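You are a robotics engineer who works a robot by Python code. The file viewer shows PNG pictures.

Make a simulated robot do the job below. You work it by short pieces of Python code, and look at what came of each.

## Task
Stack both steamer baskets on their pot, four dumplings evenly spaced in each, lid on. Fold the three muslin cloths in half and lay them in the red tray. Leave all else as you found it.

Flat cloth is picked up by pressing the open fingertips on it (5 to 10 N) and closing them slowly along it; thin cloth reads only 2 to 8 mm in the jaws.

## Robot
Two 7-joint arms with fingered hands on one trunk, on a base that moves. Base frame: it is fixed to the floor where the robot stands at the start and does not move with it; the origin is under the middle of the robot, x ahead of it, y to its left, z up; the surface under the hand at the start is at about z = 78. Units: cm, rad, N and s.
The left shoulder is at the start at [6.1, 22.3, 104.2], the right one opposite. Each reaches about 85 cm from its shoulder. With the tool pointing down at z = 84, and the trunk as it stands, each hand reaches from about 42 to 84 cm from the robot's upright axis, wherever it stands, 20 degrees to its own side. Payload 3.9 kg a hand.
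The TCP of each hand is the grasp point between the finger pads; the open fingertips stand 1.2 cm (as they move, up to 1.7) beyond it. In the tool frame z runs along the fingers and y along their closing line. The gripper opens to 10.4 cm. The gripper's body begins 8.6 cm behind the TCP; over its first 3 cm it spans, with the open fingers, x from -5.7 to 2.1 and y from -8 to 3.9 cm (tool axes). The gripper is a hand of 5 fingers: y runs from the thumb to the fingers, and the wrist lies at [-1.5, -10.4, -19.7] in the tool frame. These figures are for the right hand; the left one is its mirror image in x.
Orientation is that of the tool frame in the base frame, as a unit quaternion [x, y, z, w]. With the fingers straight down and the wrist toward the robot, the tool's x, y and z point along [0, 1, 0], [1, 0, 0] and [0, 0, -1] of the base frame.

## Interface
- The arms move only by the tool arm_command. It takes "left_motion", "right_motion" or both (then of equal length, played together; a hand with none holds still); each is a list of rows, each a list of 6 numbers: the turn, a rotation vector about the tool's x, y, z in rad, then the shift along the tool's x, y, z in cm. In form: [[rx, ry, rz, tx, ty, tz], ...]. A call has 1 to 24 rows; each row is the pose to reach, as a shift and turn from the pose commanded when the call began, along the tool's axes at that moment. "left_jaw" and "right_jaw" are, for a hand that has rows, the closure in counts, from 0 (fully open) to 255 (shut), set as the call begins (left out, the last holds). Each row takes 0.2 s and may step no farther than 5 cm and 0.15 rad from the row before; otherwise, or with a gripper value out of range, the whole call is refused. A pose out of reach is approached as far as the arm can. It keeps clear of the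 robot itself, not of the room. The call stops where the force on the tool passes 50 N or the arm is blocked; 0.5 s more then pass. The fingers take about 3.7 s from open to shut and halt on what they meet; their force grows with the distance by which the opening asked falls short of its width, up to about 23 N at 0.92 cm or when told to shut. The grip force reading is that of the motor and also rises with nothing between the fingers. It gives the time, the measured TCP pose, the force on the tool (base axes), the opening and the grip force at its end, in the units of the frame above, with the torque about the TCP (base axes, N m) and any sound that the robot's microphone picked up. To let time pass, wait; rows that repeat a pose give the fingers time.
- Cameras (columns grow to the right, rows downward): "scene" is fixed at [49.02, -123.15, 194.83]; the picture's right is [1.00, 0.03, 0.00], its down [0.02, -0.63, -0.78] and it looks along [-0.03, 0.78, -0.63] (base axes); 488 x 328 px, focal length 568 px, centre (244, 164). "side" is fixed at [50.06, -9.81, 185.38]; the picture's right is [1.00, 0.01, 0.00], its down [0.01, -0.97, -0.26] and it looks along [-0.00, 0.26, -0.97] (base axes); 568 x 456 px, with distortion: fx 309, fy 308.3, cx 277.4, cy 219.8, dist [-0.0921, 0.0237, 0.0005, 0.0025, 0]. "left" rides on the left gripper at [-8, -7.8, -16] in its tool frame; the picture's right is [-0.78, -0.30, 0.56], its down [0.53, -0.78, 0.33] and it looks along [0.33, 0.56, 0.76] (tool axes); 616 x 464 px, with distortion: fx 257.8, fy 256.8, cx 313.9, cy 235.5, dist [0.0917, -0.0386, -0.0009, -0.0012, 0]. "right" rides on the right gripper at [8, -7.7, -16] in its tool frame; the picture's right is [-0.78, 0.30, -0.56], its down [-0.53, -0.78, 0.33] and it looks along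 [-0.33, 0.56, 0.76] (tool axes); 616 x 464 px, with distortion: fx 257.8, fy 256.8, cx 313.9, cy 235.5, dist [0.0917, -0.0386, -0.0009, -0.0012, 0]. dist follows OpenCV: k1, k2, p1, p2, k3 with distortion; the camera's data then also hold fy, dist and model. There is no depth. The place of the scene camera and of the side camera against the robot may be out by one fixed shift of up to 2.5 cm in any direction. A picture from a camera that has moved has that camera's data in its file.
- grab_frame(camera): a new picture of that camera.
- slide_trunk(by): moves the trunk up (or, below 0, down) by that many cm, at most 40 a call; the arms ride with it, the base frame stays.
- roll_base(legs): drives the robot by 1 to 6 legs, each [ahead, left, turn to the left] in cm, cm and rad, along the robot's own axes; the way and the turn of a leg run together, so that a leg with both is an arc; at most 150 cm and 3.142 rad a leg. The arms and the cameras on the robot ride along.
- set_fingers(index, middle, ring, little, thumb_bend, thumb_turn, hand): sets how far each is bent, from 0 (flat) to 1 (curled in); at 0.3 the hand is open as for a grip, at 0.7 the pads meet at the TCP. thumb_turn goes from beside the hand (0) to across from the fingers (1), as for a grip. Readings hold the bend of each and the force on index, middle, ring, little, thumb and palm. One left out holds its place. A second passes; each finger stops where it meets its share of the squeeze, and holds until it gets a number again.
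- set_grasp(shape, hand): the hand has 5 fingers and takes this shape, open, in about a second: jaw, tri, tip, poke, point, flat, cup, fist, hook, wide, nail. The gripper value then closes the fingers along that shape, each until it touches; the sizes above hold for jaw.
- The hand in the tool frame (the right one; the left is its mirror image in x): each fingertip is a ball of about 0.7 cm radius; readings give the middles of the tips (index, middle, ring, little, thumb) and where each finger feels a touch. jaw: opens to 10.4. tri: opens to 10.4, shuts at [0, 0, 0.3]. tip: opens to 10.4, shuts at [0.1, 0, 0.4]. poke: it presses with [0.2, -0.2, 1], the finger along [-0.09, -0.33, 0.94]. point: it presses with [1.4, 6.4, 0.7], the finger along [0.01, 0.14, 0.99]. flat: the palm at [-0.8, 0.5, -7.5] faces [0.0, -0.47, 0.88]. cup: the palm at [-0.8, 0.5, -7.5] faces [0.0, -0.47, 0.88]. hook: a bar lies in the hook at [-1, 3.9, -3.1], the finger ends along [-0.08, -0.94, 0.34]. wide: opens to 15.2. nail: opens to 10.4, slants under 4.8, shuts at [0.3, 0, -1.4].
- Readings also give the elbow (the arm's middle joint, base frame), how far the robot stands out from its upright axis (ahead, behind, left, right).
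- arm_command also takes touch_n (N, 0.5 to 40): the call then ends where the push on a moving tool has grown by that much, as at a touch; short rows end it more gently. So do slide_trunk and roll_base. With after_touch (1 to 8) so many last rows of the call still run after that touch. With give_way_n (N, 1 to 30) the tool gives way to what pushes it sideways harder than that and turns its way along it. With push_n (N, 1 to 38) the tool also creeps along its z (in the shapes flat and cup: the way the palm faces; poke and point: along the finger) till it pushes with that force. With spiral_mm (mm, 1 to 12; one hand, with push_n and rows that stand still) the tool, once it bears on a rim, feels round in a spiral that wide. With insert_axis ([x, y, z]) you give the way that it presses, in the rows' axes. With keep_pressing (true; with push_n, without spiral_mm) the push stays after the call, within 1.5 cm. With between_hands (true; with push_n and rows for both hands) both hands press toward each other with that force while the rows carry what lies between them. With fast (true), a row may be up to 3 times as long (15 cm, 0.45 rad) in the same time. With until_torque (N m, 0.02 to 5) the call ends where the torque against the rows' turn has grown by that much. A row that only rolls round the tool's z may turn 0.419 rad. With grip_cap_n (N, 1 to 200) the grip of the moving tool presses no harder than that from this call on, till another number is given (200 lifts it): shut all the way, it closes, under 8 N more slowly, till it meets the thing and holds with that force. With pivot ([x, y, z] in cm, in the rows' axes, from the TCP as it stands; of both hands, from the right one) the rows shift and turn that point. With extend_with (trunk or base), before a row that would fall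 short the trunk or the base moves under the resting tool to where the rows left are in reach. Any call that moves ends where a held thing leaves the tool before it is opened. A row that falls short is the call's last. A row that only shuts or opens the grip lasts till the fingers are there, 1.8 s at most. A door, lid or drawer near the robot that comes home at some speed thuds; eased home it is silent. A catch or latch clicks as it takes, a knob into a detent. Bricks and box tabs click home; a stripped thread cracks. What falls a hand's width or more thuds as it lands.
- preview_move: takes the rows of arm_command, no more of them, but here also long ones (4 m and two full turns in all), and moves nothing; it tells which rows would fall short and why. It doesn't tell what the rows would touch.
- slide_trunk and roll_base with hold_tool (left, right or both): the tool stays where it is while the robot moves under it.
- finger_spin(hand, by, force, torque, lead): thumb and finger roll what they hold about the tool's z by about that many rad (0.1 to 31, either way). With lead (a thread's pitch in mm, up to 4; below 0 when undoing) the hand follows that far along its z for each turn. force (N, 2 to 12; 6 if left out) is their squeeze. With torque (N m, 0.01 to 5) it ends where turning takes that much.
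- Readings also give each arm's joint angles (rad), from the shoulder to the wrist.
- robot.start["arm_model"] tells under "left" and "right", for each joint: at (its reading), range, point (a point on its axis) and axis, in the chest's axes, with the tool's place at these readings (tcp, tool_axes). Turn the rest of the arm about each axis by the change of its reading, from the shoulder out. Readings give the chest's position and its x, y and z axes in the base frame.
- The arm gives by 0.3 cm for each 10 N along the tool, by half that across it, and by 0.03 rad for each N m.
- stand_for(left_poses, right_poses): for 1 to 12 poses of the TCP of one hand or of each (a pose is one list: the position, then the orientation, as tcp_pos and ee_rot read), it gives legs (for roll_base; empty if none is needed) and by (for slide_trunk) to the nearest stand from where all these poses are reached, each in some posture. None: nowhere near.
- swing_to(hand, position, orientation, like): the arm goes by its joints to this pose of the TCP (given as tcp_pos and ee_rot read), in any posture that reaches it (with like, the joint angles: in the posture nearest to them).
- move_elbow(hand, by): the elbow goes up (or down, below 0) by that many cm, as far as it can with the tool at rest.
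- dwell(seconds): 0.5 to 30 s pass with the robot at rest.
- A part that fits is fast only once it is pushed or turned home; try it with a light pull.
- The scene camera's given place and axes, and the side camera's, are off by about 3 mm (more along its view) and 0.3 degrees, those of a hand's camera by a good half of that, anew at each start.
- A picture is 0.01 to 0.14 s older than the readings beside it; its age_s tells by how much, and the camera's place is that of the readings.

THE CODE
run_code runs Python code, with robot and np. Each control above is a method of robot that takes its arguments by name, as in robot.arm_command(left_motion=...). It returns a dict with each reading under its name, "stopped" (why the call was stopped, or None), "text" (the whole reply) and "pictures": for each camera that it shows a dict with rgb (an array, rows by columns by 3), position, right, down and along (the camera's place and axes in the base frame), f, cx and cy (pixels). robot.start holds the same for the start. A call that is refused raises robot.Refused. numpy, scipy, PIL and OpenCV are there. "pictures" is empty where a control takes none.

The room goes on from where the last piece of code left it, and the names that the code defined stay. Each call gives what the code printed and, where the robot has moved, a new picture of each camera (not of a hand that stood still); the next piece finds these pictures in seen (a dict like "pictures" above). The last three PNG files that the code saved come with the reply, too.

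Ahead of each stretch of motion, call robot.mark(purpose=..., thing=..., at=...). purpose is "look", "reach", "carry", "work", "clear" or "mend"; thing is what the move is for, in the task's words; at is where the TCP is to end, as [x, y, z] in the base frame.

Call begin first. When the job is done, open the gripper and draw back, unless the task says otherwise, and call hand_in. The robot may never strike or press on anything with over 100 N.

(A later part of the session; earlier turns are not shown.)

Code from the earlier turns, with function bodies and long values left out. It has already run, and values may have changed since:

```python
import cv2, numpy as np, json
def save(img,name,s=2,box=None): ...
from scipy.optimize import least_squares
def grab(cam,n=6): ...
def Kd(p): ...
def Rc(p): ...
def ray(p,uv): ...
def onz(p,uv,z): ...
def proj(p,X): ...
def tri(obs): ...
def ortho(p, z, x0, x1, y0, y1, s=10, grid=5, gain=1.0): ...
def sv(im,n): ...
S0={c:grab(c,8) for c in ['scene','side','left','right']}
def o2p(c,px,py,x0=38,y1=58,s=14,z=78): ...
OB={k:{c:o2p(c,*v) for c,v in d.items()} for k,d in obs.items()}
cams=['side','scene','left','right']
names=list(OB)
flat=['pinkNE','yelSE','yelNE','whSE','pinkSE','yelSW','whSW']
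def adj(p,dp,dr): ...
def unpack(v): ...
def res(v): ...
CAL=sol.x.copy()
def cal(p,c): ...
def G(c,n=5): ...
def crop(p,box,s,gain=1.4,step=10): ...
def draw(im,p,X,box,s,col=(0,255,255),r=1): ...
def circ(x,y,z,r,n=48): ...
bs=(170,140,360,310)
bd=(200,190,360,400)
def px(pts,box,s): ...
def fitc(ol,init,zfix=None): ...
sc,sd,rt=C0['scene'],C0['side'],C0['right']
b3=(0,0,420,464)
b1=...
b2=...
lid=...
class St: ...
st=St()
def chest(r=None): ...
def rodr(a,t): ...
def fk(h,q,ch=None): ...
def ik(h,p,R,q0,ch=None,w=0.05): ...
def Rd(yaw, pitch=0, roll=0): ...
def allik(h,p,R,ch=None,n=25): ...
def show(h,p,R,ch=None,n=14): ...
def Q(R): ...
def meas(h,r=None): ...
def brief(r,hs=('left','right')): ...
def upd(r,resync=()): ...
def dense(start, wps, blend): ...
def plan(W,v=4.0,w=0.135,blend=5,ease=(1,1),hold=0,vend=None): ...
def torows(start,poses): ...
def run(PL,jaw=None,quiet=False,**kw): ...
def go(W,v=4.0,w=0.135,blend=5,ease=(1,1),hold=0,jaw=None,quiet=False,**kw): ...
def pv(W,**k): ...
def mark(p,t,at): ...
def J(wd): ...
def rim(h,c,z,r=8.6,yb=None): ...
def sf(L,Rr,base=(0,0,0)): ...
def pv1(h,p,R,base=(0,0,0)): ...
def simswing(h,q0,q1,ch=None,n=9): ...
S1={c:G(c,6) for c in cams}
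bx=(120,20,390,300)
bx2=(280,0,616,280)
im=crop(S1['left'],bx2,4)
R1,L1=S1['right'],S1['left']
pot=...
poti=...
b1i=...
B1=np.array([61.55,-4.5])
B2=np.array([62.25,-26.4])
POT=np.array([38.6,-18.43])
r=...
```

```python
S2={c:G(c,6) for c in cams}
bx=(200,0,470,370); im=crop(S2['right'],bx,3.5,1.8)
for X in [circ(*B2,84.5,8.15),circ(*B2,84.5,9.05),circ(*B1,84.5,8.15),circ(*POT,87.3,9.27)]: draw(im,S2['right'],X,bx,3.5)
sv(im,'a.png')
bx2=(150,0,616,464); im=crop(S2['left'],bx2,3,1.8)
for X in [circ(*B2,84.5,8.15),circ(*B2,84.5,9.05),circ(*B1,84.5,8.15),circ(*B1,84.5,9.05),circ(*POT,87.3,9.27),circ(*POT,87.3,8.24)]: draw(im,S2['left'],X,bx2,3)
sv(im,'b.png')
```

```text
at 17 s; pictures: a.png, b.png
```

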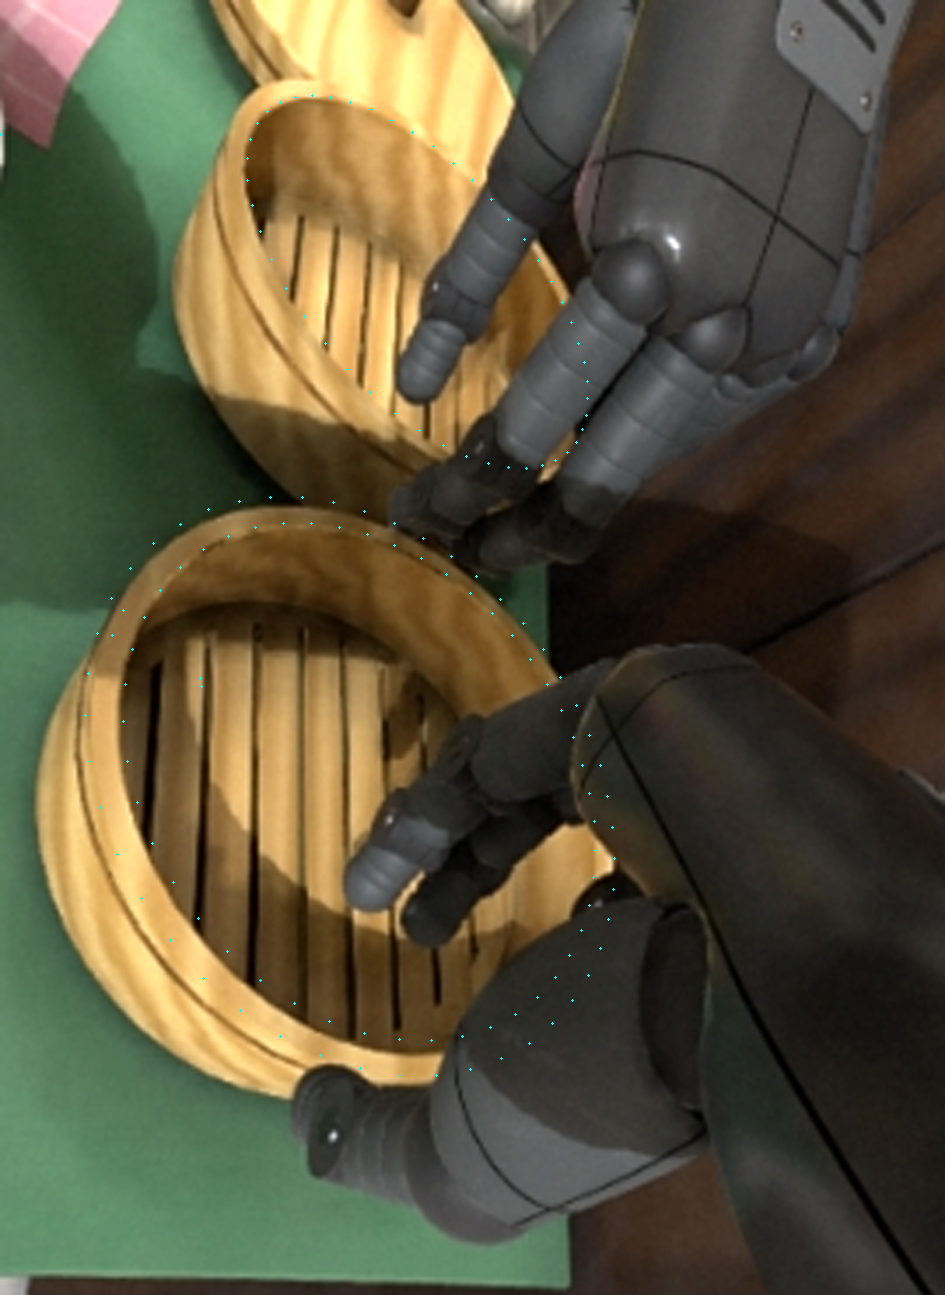

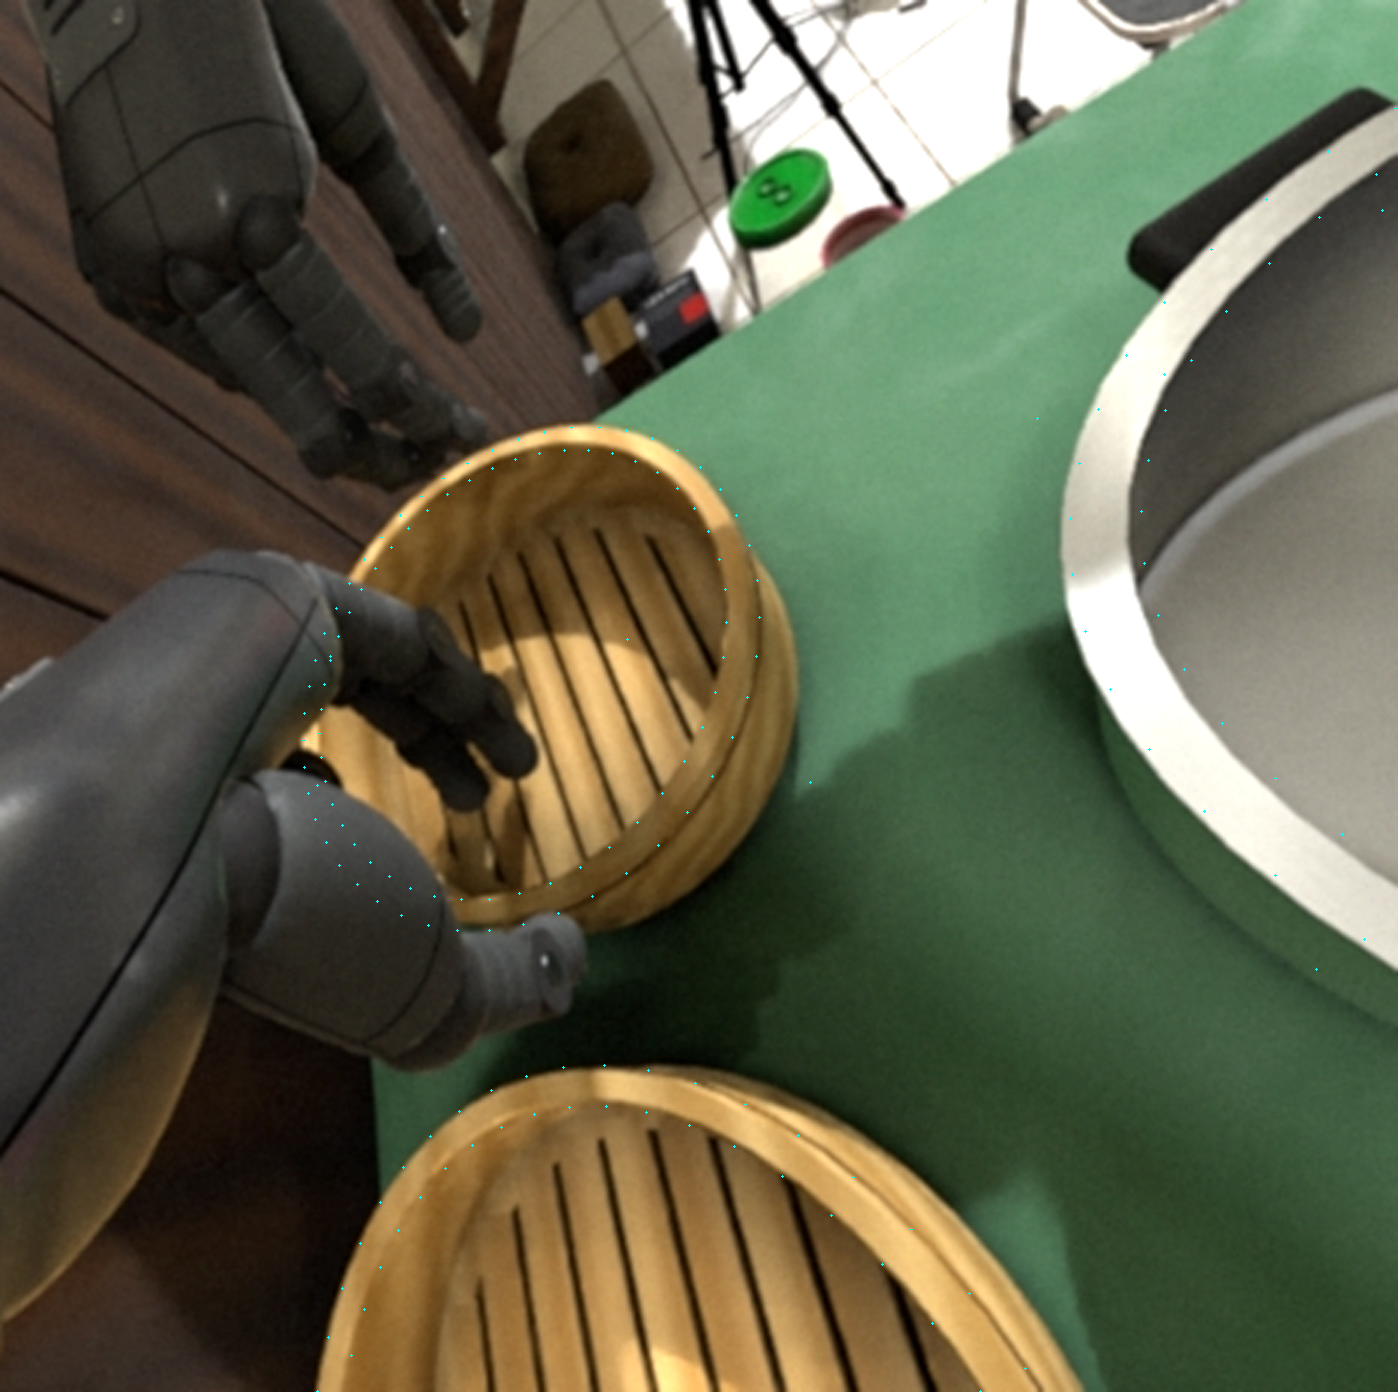

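```python
R2,L2=S2['right'],S2['left']
VW={'R0':(S0['right'],'right'),'L0':(S0['left'],'left'),'R1':(R1,'right'),'L1':(L1,'left'),'R2':(R2,'right'),'L2':(L2,'left'),'sd':(S0['side'],'side'),'sc':(S0['scene'],'scene')}
bR1=(120,20,390,300);bL1=(280,0,616,280);bR2=(200,0,470,370);bL2=(150,0,616,464)
CE={
'poto':[('R1',px([(69,510),(100,412),(190,342),(310,324),(450,366),(580,455),(660,565),(688,665),(660,765),(560,846),(470,857),(300,820),(160,716),(95,610)],bR1,4)),('L1',px([(702,10),(740,60),(840,78),(960,68)],bL1,4)),('R0',px([(825,1240),(1167,1230),(1130,1085),(1145,1350)],b3,3)),('L2',px([(1062,540),(1100,385),(1180,270),(1300,168),(1085,660),(1160,788),(1270,885),(1390,962)],bL2,3)),('sd',px([(414,820),(235,631),(235,1011),(360,685),(360,952),(110,680),(110,960)],bd,6)),('sc',px([(75,540),(500,535),(290,387),(290,694),(150,418),(440,425),(140,651),(440,645)],bs,6))],
'poti':[('R1',px([(118,500),(160,405),(300,354),(450,392),(600,505),(662,660),(630,755),(560,812)],bR1,4)),('L1',px([(745,5),(790,36),(870,44),(1000,25)],bL1,4)),('R0',px([(849,1240),(1150,1230)],b3,3)),('L2',px([(1129,520),(1160,385),(1240,275),(1380,168),(1160,650),(1250,775),(1390,878)],bL2,3)),('sd',px([(393,820),(235,652),(235,990)],bd,6)),('sc',px([(97,540),(474,535),(290,402),(290,673)],bs,6))],
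'b1i':[('R1',px([(724,410),(740,357),(785,338),(860,365),(940,445),(980,550),(960,610),(900,627),(820,590),(750,505)],bR1,4)),('L1',px([(137,480),(200,340),(300,262),(400,235),(475,300),(440,415),(330,525),(210,570)],bL1,4)),('R0',px([(769,640),(860,545),(905,812)],b3,3)),('R2',px([(246,170),(262,118),(310,96),(400,122),(275,270),(340,365),(410,430)],bR2,3.5)),('L2',px([(620,1100),(520,1112),(420,1190),(360,1320),(730,1133),(850,1228),(960,1350)],bL2,3)),('sd',px([(522,555),(824,555),(672,403),(672,709)],bd,6))],
'b2i':[('R2',px([(119,740),(140,630),(200,555),(290,528),(390,545),(480,608),(150,850),(220,955),(310,1025),(410,1052)],bR2,3.5)),('L2',px([(580,443),(680,482),(726,600),(695,735),(620,835),(540,885),(480,898),(480,465),(400,527)],bL2,3)),('sd',px([(533,985),(850,985),(690,820),(690,1153)],bd,6)),('sc',px([(638,740),(1028,745),(830,590),(830,884)],bs,6))]}
def mount(p,d):
    R=Rc(p).T; return adj(p,R@d[:3],R@d[3:])
PO={n:{ {'left':'L0','right':'R0','side':'sd','scene':'sc'}[c]:uv for c,uv in OB[n].items()} for n in names}
PO['pinkNE'].update(R1=px([(494,44)],bR1,4)[0],L1=px([(484,1083)],bL1,4)[0]); PO['pinkSE'].update(L1=px([(640,491)],bL1,4)[0],R2=px([(49,148)],bR2,3.5)[0])
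def cams2(v):
    C={}
    for k,(p,c) in VW.items():
        i=cams.index(c); d=v[3+6*i:9+6*i]
        C[k]=adj(p,d[:3]+v[:3],d[3:]) if i<2 else mount(p,d)
    for j,k in enumerate(['R0','L0','R1','L1','R2','L2']): C[k]=adj(C[k],v[38+3*j:41+3*j],np.zeros(3))
    return C
def cdef(v): return dict(poto=[*v[28:31],v[31]],poti=[*v[28:31],v[32]],b1i=[v[33],v[34],v[37],v[56]],b2i=[v[35],v[36],v[37],v[56]])
def res2(v,det=False):
    C=cams2(v); r=[]
    for n,c in cdef(v).items():
        for k,uv in CE[n]:
            W=onz(C[k],uv,c[2]); d=W[:,:2]-c[:2]; W2=W.copy(); W2[:,:2]=c[:2]+d/np.linalg.norm(d,axis=1,keepdims=True)*c[3]
            T=W2+np.c_[-d[:,1],d[:,0],0*d[:,0]]*.01; a=proj(C[k],W2); t=proj(C[k],T)-a; t/=np.linalg.norm(t,axis=1,keepdims=True)
            e=(uv-a)[:,0]*t[:,1]-(uv-a)[:,1]*t[:,0]; r+=list(e/0.7)
            if det: print(n,k,e)
    for n,x in zip(names,v[57:].reshape(-1,3)):
        for k,uv in PO[n].items(): r+=list((proj(C[k],x)[0]-uv)/0.5)
        if n in flat: r.append((x[2]-v[27])/0.1)
    r+=list(v[:3]/1.5)+list(v[38:56]/0.07)
    for i in range(4):
        k=1 if i<2 else .55; r+=list(v[3+6*i:6+6*i]/(0.25*k))+list(v[6+6*i:9+6*i]/(0.004*k))
    return np.array(r)
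v0=np.r_[CAL[:15],np.zeros(12),78.4,38.6,-18.4,87.3,9.27,8.24,*B1,*B2,84.5,np.zeros(18),8.15,X.ravel() if X.shape[0]==12 else CAL[28:]]
s2=least_squares(res2,v0,loss='soft_l1'); v=s2.x; res2(v,True)
print(s2.cost,v[:3],v[27]); print(v[3:27].reshape(4,6)*[1,1,1,57,57,57]); print(v[38:56].reshape(6,3)); print({k:np.round(c,2) for k,c in cdef(v).items()}); print(dict(zip(names,np.round(v[57:].reshape(-1,3),2).tolist())))
```

```text
poto R1 [ 0.12  0.19 -0.33 -0.99  0.32  0.44  0.41 -0.28  0.43 -0.47  0.29 -0.41  0.22  1.4 ]
poto L1 [-0.19 -0.54  0.13 -1.63]
poto R0 [-0.01 -1.12  0.45  0.79]
poto L2 [ 1.05 -0.04 -0.75  0.61  0.33 -2.14 -0.85  1.02]
poto sd [ 0.04 -0.35 -0.06 -0.08  0.28 -0.41  0.48]
poto sc [ 0.03 -0.07  0.23 -0.49 -1.05 -0.45  0.2  -0.6 ]
poti R1 [ 0.18 -0.9  -0.48  0.93  0.37  0.13  0.7  -0.32]
poti L1 [ 0.48  1.04  1.28 -0.1 ]
poti R0 [ 0.06 -0.36]
poti L2 [ 0.23 -1.71 -1.75  0.75  0.26 -1.26  0.37]
poti sd [ 0.19 -0.19 -0.12]
poti sc [-0.2   0.38  0.18 -0.05]
b1i R1 [ 0.47 -0.07 -0.19  0.3   0.33  0.03  0.32  0.01 -0.36  0.01]
b1i L1 [ 0.75 -0.21  0.27  0.36  0.23  0.53  0.64 -0.85]
b1i R0 [ 0.48 -0.55 -0.15]
b1i R2 [ 0.15  0.32 -0.11 -0.81  0.27  0.15 -0.3 ]
b1i L2 [-0.17  0.05  0.11  0.85 -1.06  0.91 -0.27]
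b1i sd [0.4  0.4  0.6  0.04]
b2i R2 [-0.63  0.3  -0.14  0.2  -0.5   0.56  0.28  0.26 -0.3  -0.16]
b2i L2 [ 0.06 -0.6   0.22  0.33 -0.29 -0.72 -0.64 -0.74 -0.5 ]
b2i sd [0.38 0.29 0.21 0.15]
b2i sc [-0.02  0.09  0.58 -0.01]
52.47434079309843 [ 0.54 -0.74  0.2 ] 78.40088221606294
[[ 0.01 -0.15  0.03 -0.28 -0.05  0.11]
 [-0.    0.13 -0.03 -0.21  0.03  0.17]
 [-0.04  0.02  0.1  -0.16  0.01  0.13]
 [ 0.05  0.08 -0.06 -0.09  0.03  0.01]]
[[-0.    0.01  0.04]
 [-0.    0.06 -0.03]
 [ 0.06 -0.08  0.01]
 [ 0.01 -0.04 -0.01]
 [-0.05  0.01 -0.03]
 [-0.02  0.02  0.02]]
{'poto': array([ 38.76, -18.47,  87.1 ,   9.33]), 'poti': array([ 38.76, -18.47,  87.1 ,   8.31]), 'b1i': array([61.72, -4.46, 84.33,  8.28]), 'b2i': array([ 62.42, -26.62,  84.33,   8.28])}
{'pinkNE': [46.37, 22.17, 78.44], 'yelSE': [45.68, 25.7, 78.38], 'yelNE': [44.54, 50.61, 78.41], 'whSE': [43.83, 53.99, 78.41], 'pg': [44.73, 14.4, 78.31], 'knob': [58.57, 16.63, 84.79], 'd4': [66.45, 35.68, 81.91], 'd3': [61.32, 35.15, 81.76], 'd8': [66.25, 42.01, 81.88], 'pinkSE': [47.56, -2.61, 78.34], 'yelSW': [20.82, 24.85, 78.42], 'whSW': [18.72, 53.12, 78.4]}
at 17 s; pictures: none, as the robot has not moved
```

```python
CAL=v[:28].copy()
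def cal(p,c):
    i=cams.index(c); d=CAL[3+6*i:9+6*i]
    return adj(p,d[:3]+CAL[:3],d[3:]) if i<2 else mount(p,d)
B1=np.array([61.72,-4.46]);B2=np.array([62.42,-26.62]);POT=np.array([38.76,-18.47])
def both(c,z,r=8.66): return {h:rim(h,c,z,r) for h in('left','right')}
def W2(*L,r=8.66): return {h:[rim(h,c,z,r) for c,z in L] for h in('left','right')}
def grip(hs,j,n=1,**kw): return run({h:[st.cmd[h]]*n for h in hs},jaw=j,**kw)
LR=('left','right')
r=go(W2((B2,82.4)),v=1.5,touch_n=5)
if not r['stopped']:
    r=grip(LR,255,n=6,grip_cap_n=14)
    for h in LR: print(h,r[h+'_fingertips'])
    print(r['text'][-600:])
```

```text
t 20.7 stopped None []
  left [60.18, -18.12, 82.31] F [0.1, 0.2, -0.3] T [-0.05, 0.02, 0.01] w 3.45 g 0.1 ff [0.0, 0.1, 0.0, 0.0, 0.1, 0.0] 
    q [1.679, -0.183, -1.477, 0.695, 1.752, -1.016, -0.541] el [37.9, 14.4, 102.2]
  right [60.37, -35.05, 82.39] F [0.1, 0.0, 0.5] T [-0.04, 0.01, 0.0] w 3.37 g 0.0 ff [0.1, 0.0, 0.1, 0.1, 0.0, 0.0] 
    q [1.429, 0.806, -0.944, 0.96, 1.77, -1.545, -1.23] el [29.1, -44.8, 97.9]
t 24.0 stopped None []
  left [60.17, -18.2, 82.3] F [0.1, -2.2, -0.1] T [-0.07, -0.02, 0.03] w 0.44 g 14.2 ff [7.2, 6.2, 0.0, 0.0, 10.9, 0.0] 
    q [1.677, -0.185, -1.477, 0.693, 1.754, -1.014, -0.541] el [37.91, 14.3, 102.2]
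  right [60.37, -35.02, 82.38] F [-0.6, 2.3, 0.2] T [0.01, 0.0, 0.02] w 0.37 g 14.2 ff [5.3, 8.7, 0.0, 0.1, 11.8, 0.0] 
    q [1.428, 0.806, -0.944, 0.962, 1.772, -1.545, -1.23] el [29.1, -44.8, 97.8]
left [[-0.97, 1.2, 0.41], [0.89, 0.85, 0.27], [2.56, -0.39, -6.59], [3.65, -0.61, -7.0], [0.02, -0.6, 0.22]]
right [[0.79, 0.87, 0.26], [-0.81, 0.88, 0.54], [-2.49, -0.56, -6.45], [-3.67, -0.52, -7.03], [0.04, -0.88, 0.16]]
67, -0.52, -7.03], [0.04, -0.88, 0.16]]
right_touch: [[0.87, 0.4, 0.3], [-0.88, 0.4, 0.49], -, -, [-0.1, -0.45, 0.2]]
right_joint angles: [1.428, 0.806, -0.944, 0.962, 1.772, -1.545, -1.23]
right_elbow: [29.1, -44.8, 97.8]
left joints allow a turn about the tool's z of: [0.175, -1.571]
right joints allow a turn about the tool's z of: [3.84, -0.524]
trunk travel left (down, up): [-16.8, 22.4]
robot x, y, heading: [-0.01, -0.22, -0.002]
stands out: [67.0, 42.0, 28.0, 53.0]
chest position: [2.48, -0.25, 104.89]
chest axes: [[0.9836, 0.0004, -0.1806], [0.0, 1.0, 0.0024], [0.1806, -0.0024, 0.9835]]
at 24 s; pictures: scene, right, left, side
```

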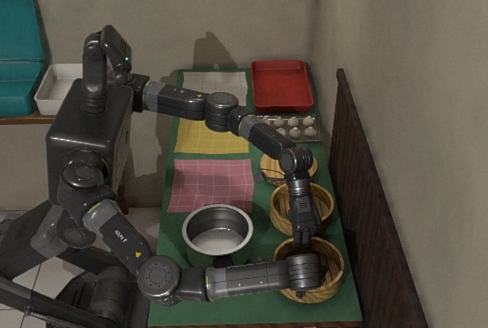

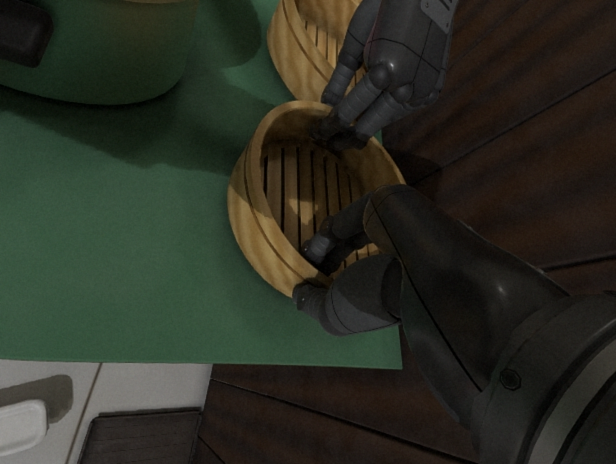

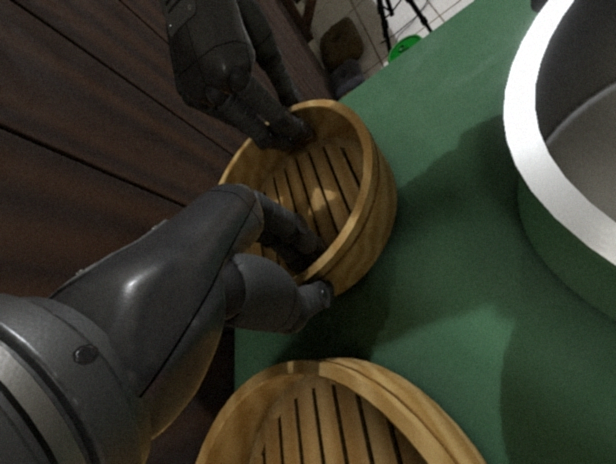

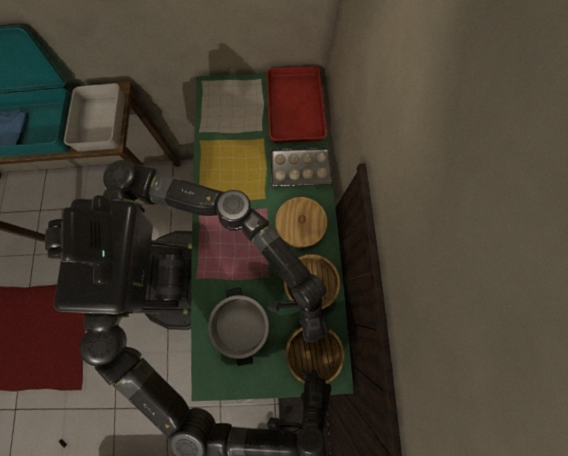

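```python
Wc=W2((B2+[-1.5,.3],94),(POT+[3,-1],94),(POT,92.3))
pv(Wc,v=[2.5,3,2],blend=4)
mark('carry','steamer basket',rim('right',POT,90.3)[0])
r=go(Wc,v=[2.5,3,2],blend=4,hold=1)
for h in LR: print(h,r[h+'_fingertips'])
```

```text
15 rows; every row is in reach
left fingertips at the last pose, as now bent (base frame): [[35.9, -11.3, 91.8], [37.6, -10.7, 91.9], [38.8, -9.0, 98.9], [39.9, -8.6, 99.3], [36.4, -9.4, 92.1]]
right fingertips at the last pose, as now bent (base frame): [[36.1, -25.8, 92.0], [37.6, -26.3, 91.8], [39.0, -28.0, 98.8], [40.1, -28.2, 99.3], [36.5, -27.8, 92.1]]
t 27.8 stopped None []
  left [36.34, -10.0, 92.31] F [0.1, -4.0, -1.0] T [-0.08, -0.01, 0.05] w 0.46 g 13.8 ff [8.3, 6.3, 0.0, 0.0, 10.4, 0.0] 
    q [1.99, 0.325, -1.539, 2.014, 1.559, -0.976, 0.45] el [36.9, 30.8, 111.7]
  right [36.59, -26.76, 92.38] F [-0.4, 4.2, -0.7] T [0.03, 0.0, -0.02] w 0.24 g 14.2 ff [5.7, 9.0, 0.0, 0.0, 11.7, 0.0] 
    q [1.347, 1.422, -0.845, 2.142, 2.063, -1.342, -0.592] el [12.5, -54.5, 102.9]
left [[-0.97, 1.2, 0.41], [0.89, 0.85, 0.27], [2.56, -0.39, -6.59], [3.65, -0.61, -7.0], [0.02, -0.6, 0.22]]
right [[0.79, 0.87, 0.26], [-0.69, 0.82, 0.56], [-2.51, -0.42, -6.57], [-3.67, -0.52, -7.03], [-0.02, -0.9, 0.32]]
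at 28 s; pictures: scene, right, left, side
```

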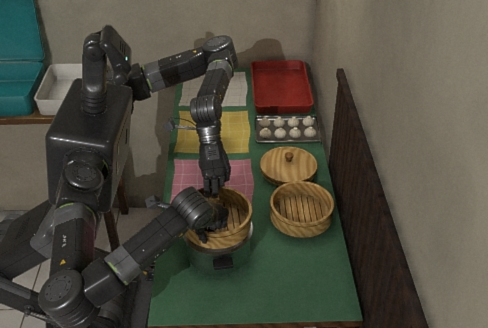

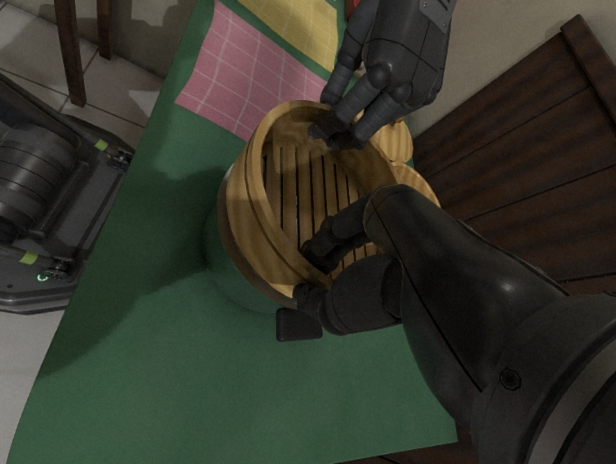

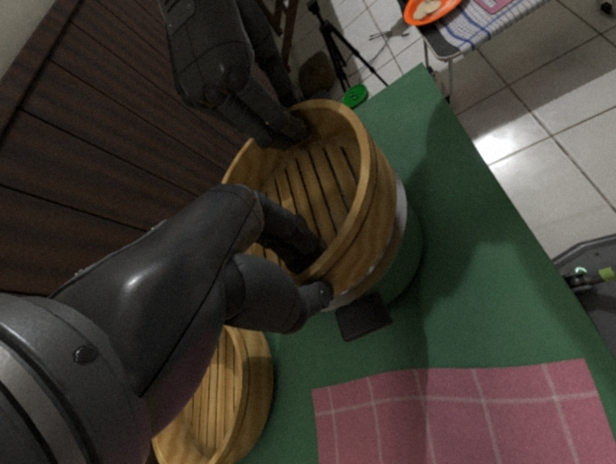

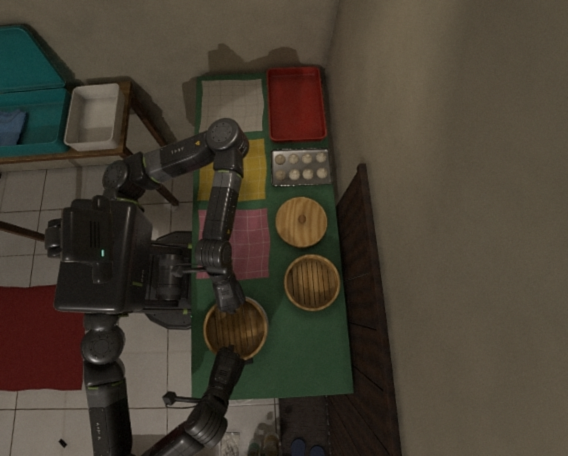

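```python
S3={c:G(c,6) for c in cams}
def panel(p,box,s,curves,gain=1.7):
    im=crop(p,box,s,gain)
    for X,col in curves: draw(im,p,X,box,s,col)
    return im
CY,RD,BL,GR=(0,255,255),(255,0,0),(60,60,255),(0,255,0)
cb=np.array([38.62,-18.39]); cur=[(circ(*cb,94.33,8.25),CY),(circ(*cb,94.33,9.1),CY),(circ(*cb,89.2,9.0),GR),(circ(*POT,87.1,9.33),RD)]
sv(np.hstack([panel(S3['right'],(200,90,400,350),3.5,cur),panel(S3['left'],(230,90,430,350),3.5,cur)]),'a.png')
sv(np.hstack([panel(S3['side'],(195,285,280,370),8,cur),panel(S3['scene'],(175,185,260,270),8,cur)]),'b.png')
```

```text
at 28 s; pictures: a.png, b.png
```

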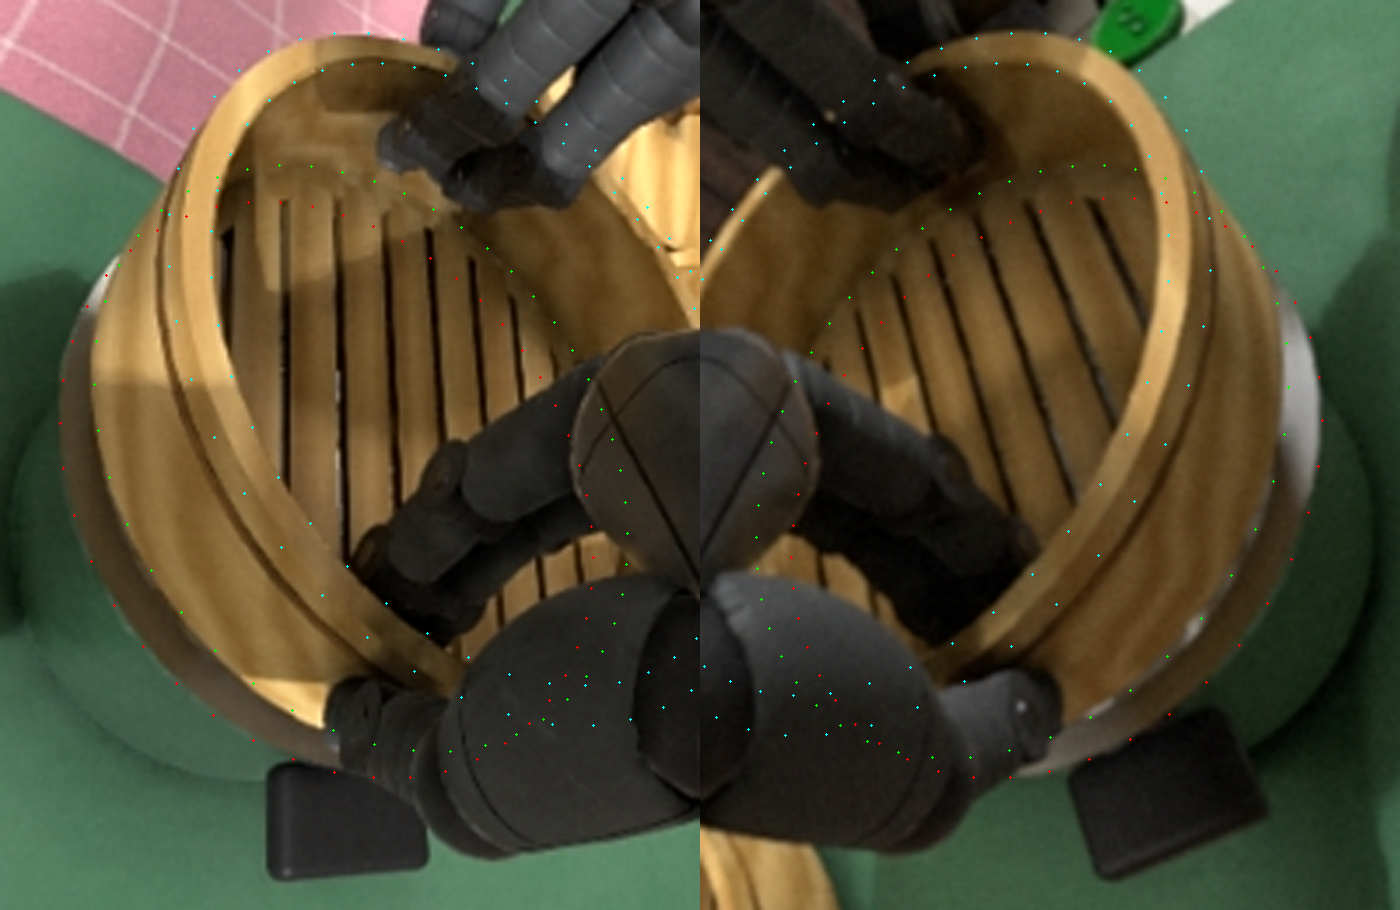

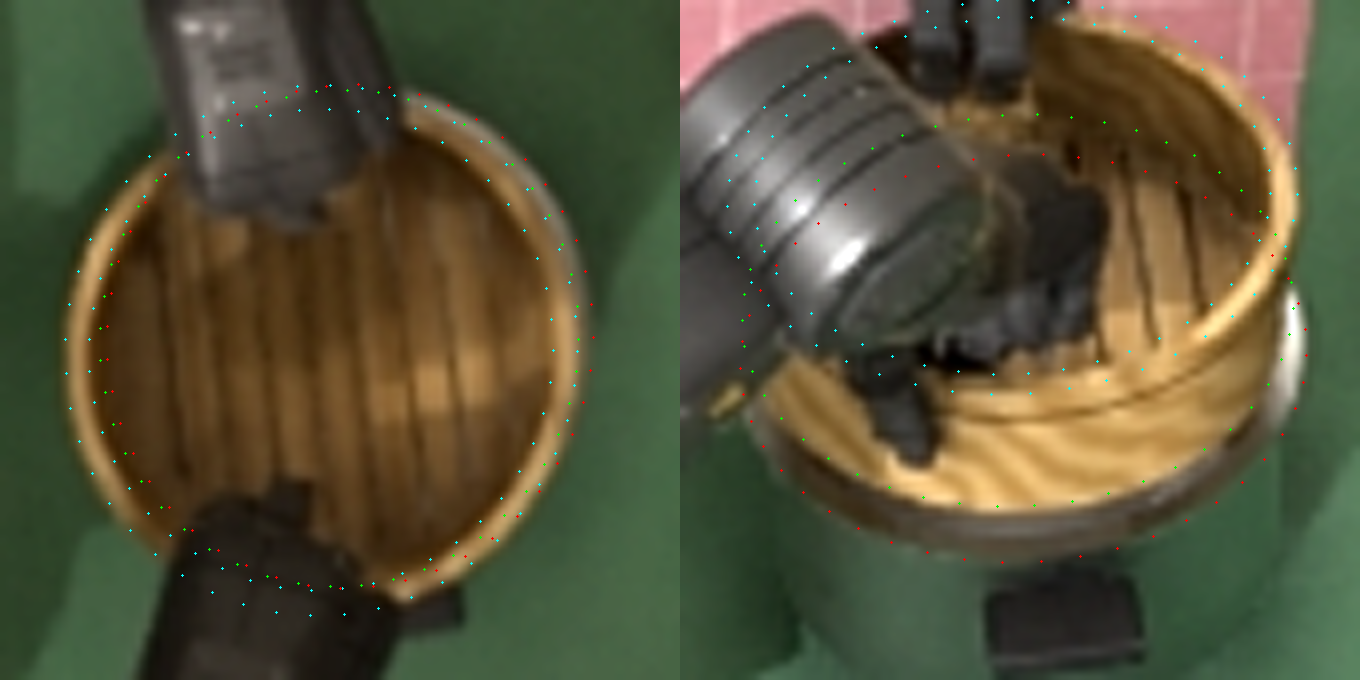

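```python
r=go(W2((POT+[.1,-.07],91.7),(POT+[.1,-.07],89.6)),v=0.35,touch_n=4,ease=(0,0),blend=0)
```

```text
t 29.9 stopped stopped in row 8 (right hand): the force on the tool changed by as much as was asked; the commanded pose now lies on the row's line, as far along as the tool got []
  left [36.49, -10.12, 90.32] F [0.6, -3.5, 0.1] T [-0.06, -0.02, 0.08] w 0.37 g 13.9 ff [8.9, 5.5, 0.0, 0.0, 10.4, 0.1] 
    q [1.953, 0.321, -1.569, 2.023, 1.499, -0.956, 0.464] el [37.2, 30.7, 110.5]
  right [36.7, -26.84, 90.33] F [-0.9, 3.4, -0.4] T [0.0, -0.04, -0.02] w 0.42 g 14.1 ff [4.9, 9.2, 0.1, 0.0, 11.1, 0.0] 
    q [1.297, 1.438, -0.866, 2.152, 2.037, -1.29, -0.627] el [11.9, -54.6, 102.8]
at 30 s; pictures: scene, right, left, side
```

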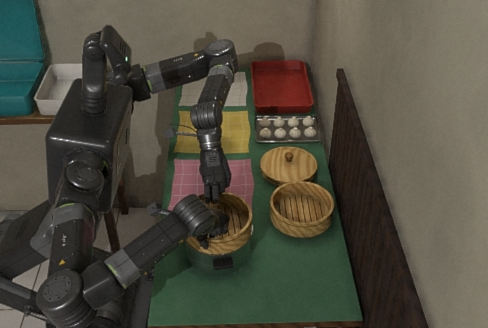

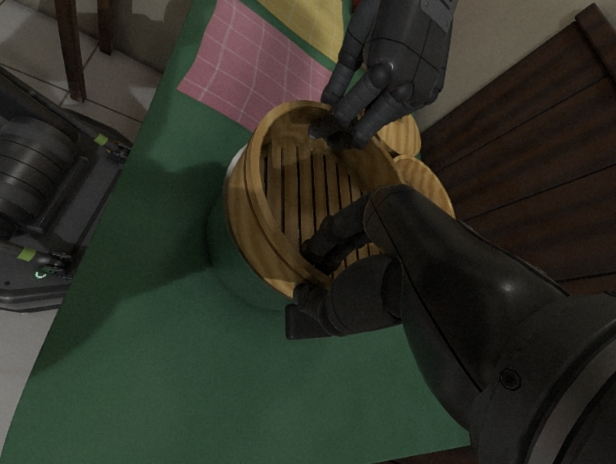

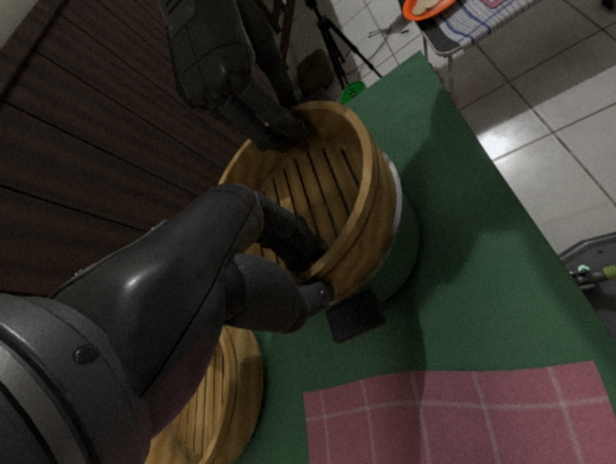

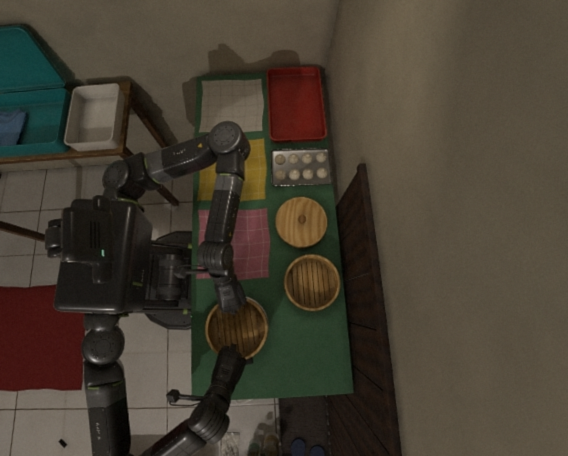

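```python
mark('clear','steamer basket',rim('right',POT,97)[0])
r=grip(LR,J(3.2),n=5,quiet=True); print([r[h+'_gripper_width'] for h in LR])
r=go({'left':[rim('left',POT,97),((42,6,100),Rd(-62))],'right':[rim('right',POT,97),((46,-40,100),Rd(76))]},v=[3,4],blend=3)
S4={c:G(c,6) for c in cams}
tops=[(233,331),(310,326),(388,322),(473,314),(225,231),(303,228),(385,223),(470,214)]
L0=cal(S0['left'],'left')
D=np.array([onz(L0,o2p('left',*t),81.85)[0] for t in tops]); print(D)
cur=[(circ(*POT,92.27,8.25),CY),(circ(*POT,92.27,9.1),CY),(circ(*POT,87.1,9.33),RD)]
sv(np.hstack([panel(S4['side'],(195,285,280,370),8,cur),panel(S4['scene'],(175,185,260,270),8,cur)]),'a.png')
sv(panel(S4['right'],(60,0,400,250),4,cur),'b.png')
cur=[(circ(d[0],d[1],79.7,2.05,24),CY) for d in D]+[(D,RD)]
sv(np.hstack([panel(cal(S1['left'],'left'),(235,290,385,440),5,cur),panel(L0,(290,95,440,245),5,cur)]),'c.png')
```

```text
[2.95, 3.1]
t 34.4 stopped None []
  left [42.16, 6.04, 99.95] F [-0.1, 0.2, 0.0] T [-0.03, -0.01, 0.01] w 2.95 g 0.1 ff [0.0, 0.1, 0.0, 0.1, 0.0, 0.1] 
    q [2.073, 0.785, -1.417, 2.042, 1.801, -1.166, 0.25] el [29.3, 44.1, 112.3]
  right [46.0, -40.15, 99.99] F [0.0, 0.3, -0.1] T [-0.04, 0.0, -0.01] w 3.1 g 0.0 ff [0.1, 0.0, 0.1, 0.0, 0.0, 0.1] 
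    q [1.574, 1.197, -0.789, 1.426, 2.004, -1.829, -0.915] el [19.4, -52.3, 103.2]
[[51.31 34.51 81.85]
 [56.23 34.83 81.85]
 [61.22 35.08 81.85]
 [66.64 35.59 81.85]
 [50.81 40.92 81.85]
 [55.8  41.11 81.85]
 [61.04 41.43 81.85]
 [66.47 42.   81.85]]
at 34 s; pictures: scene, right, left, side, a.png, b.png, c.png
```

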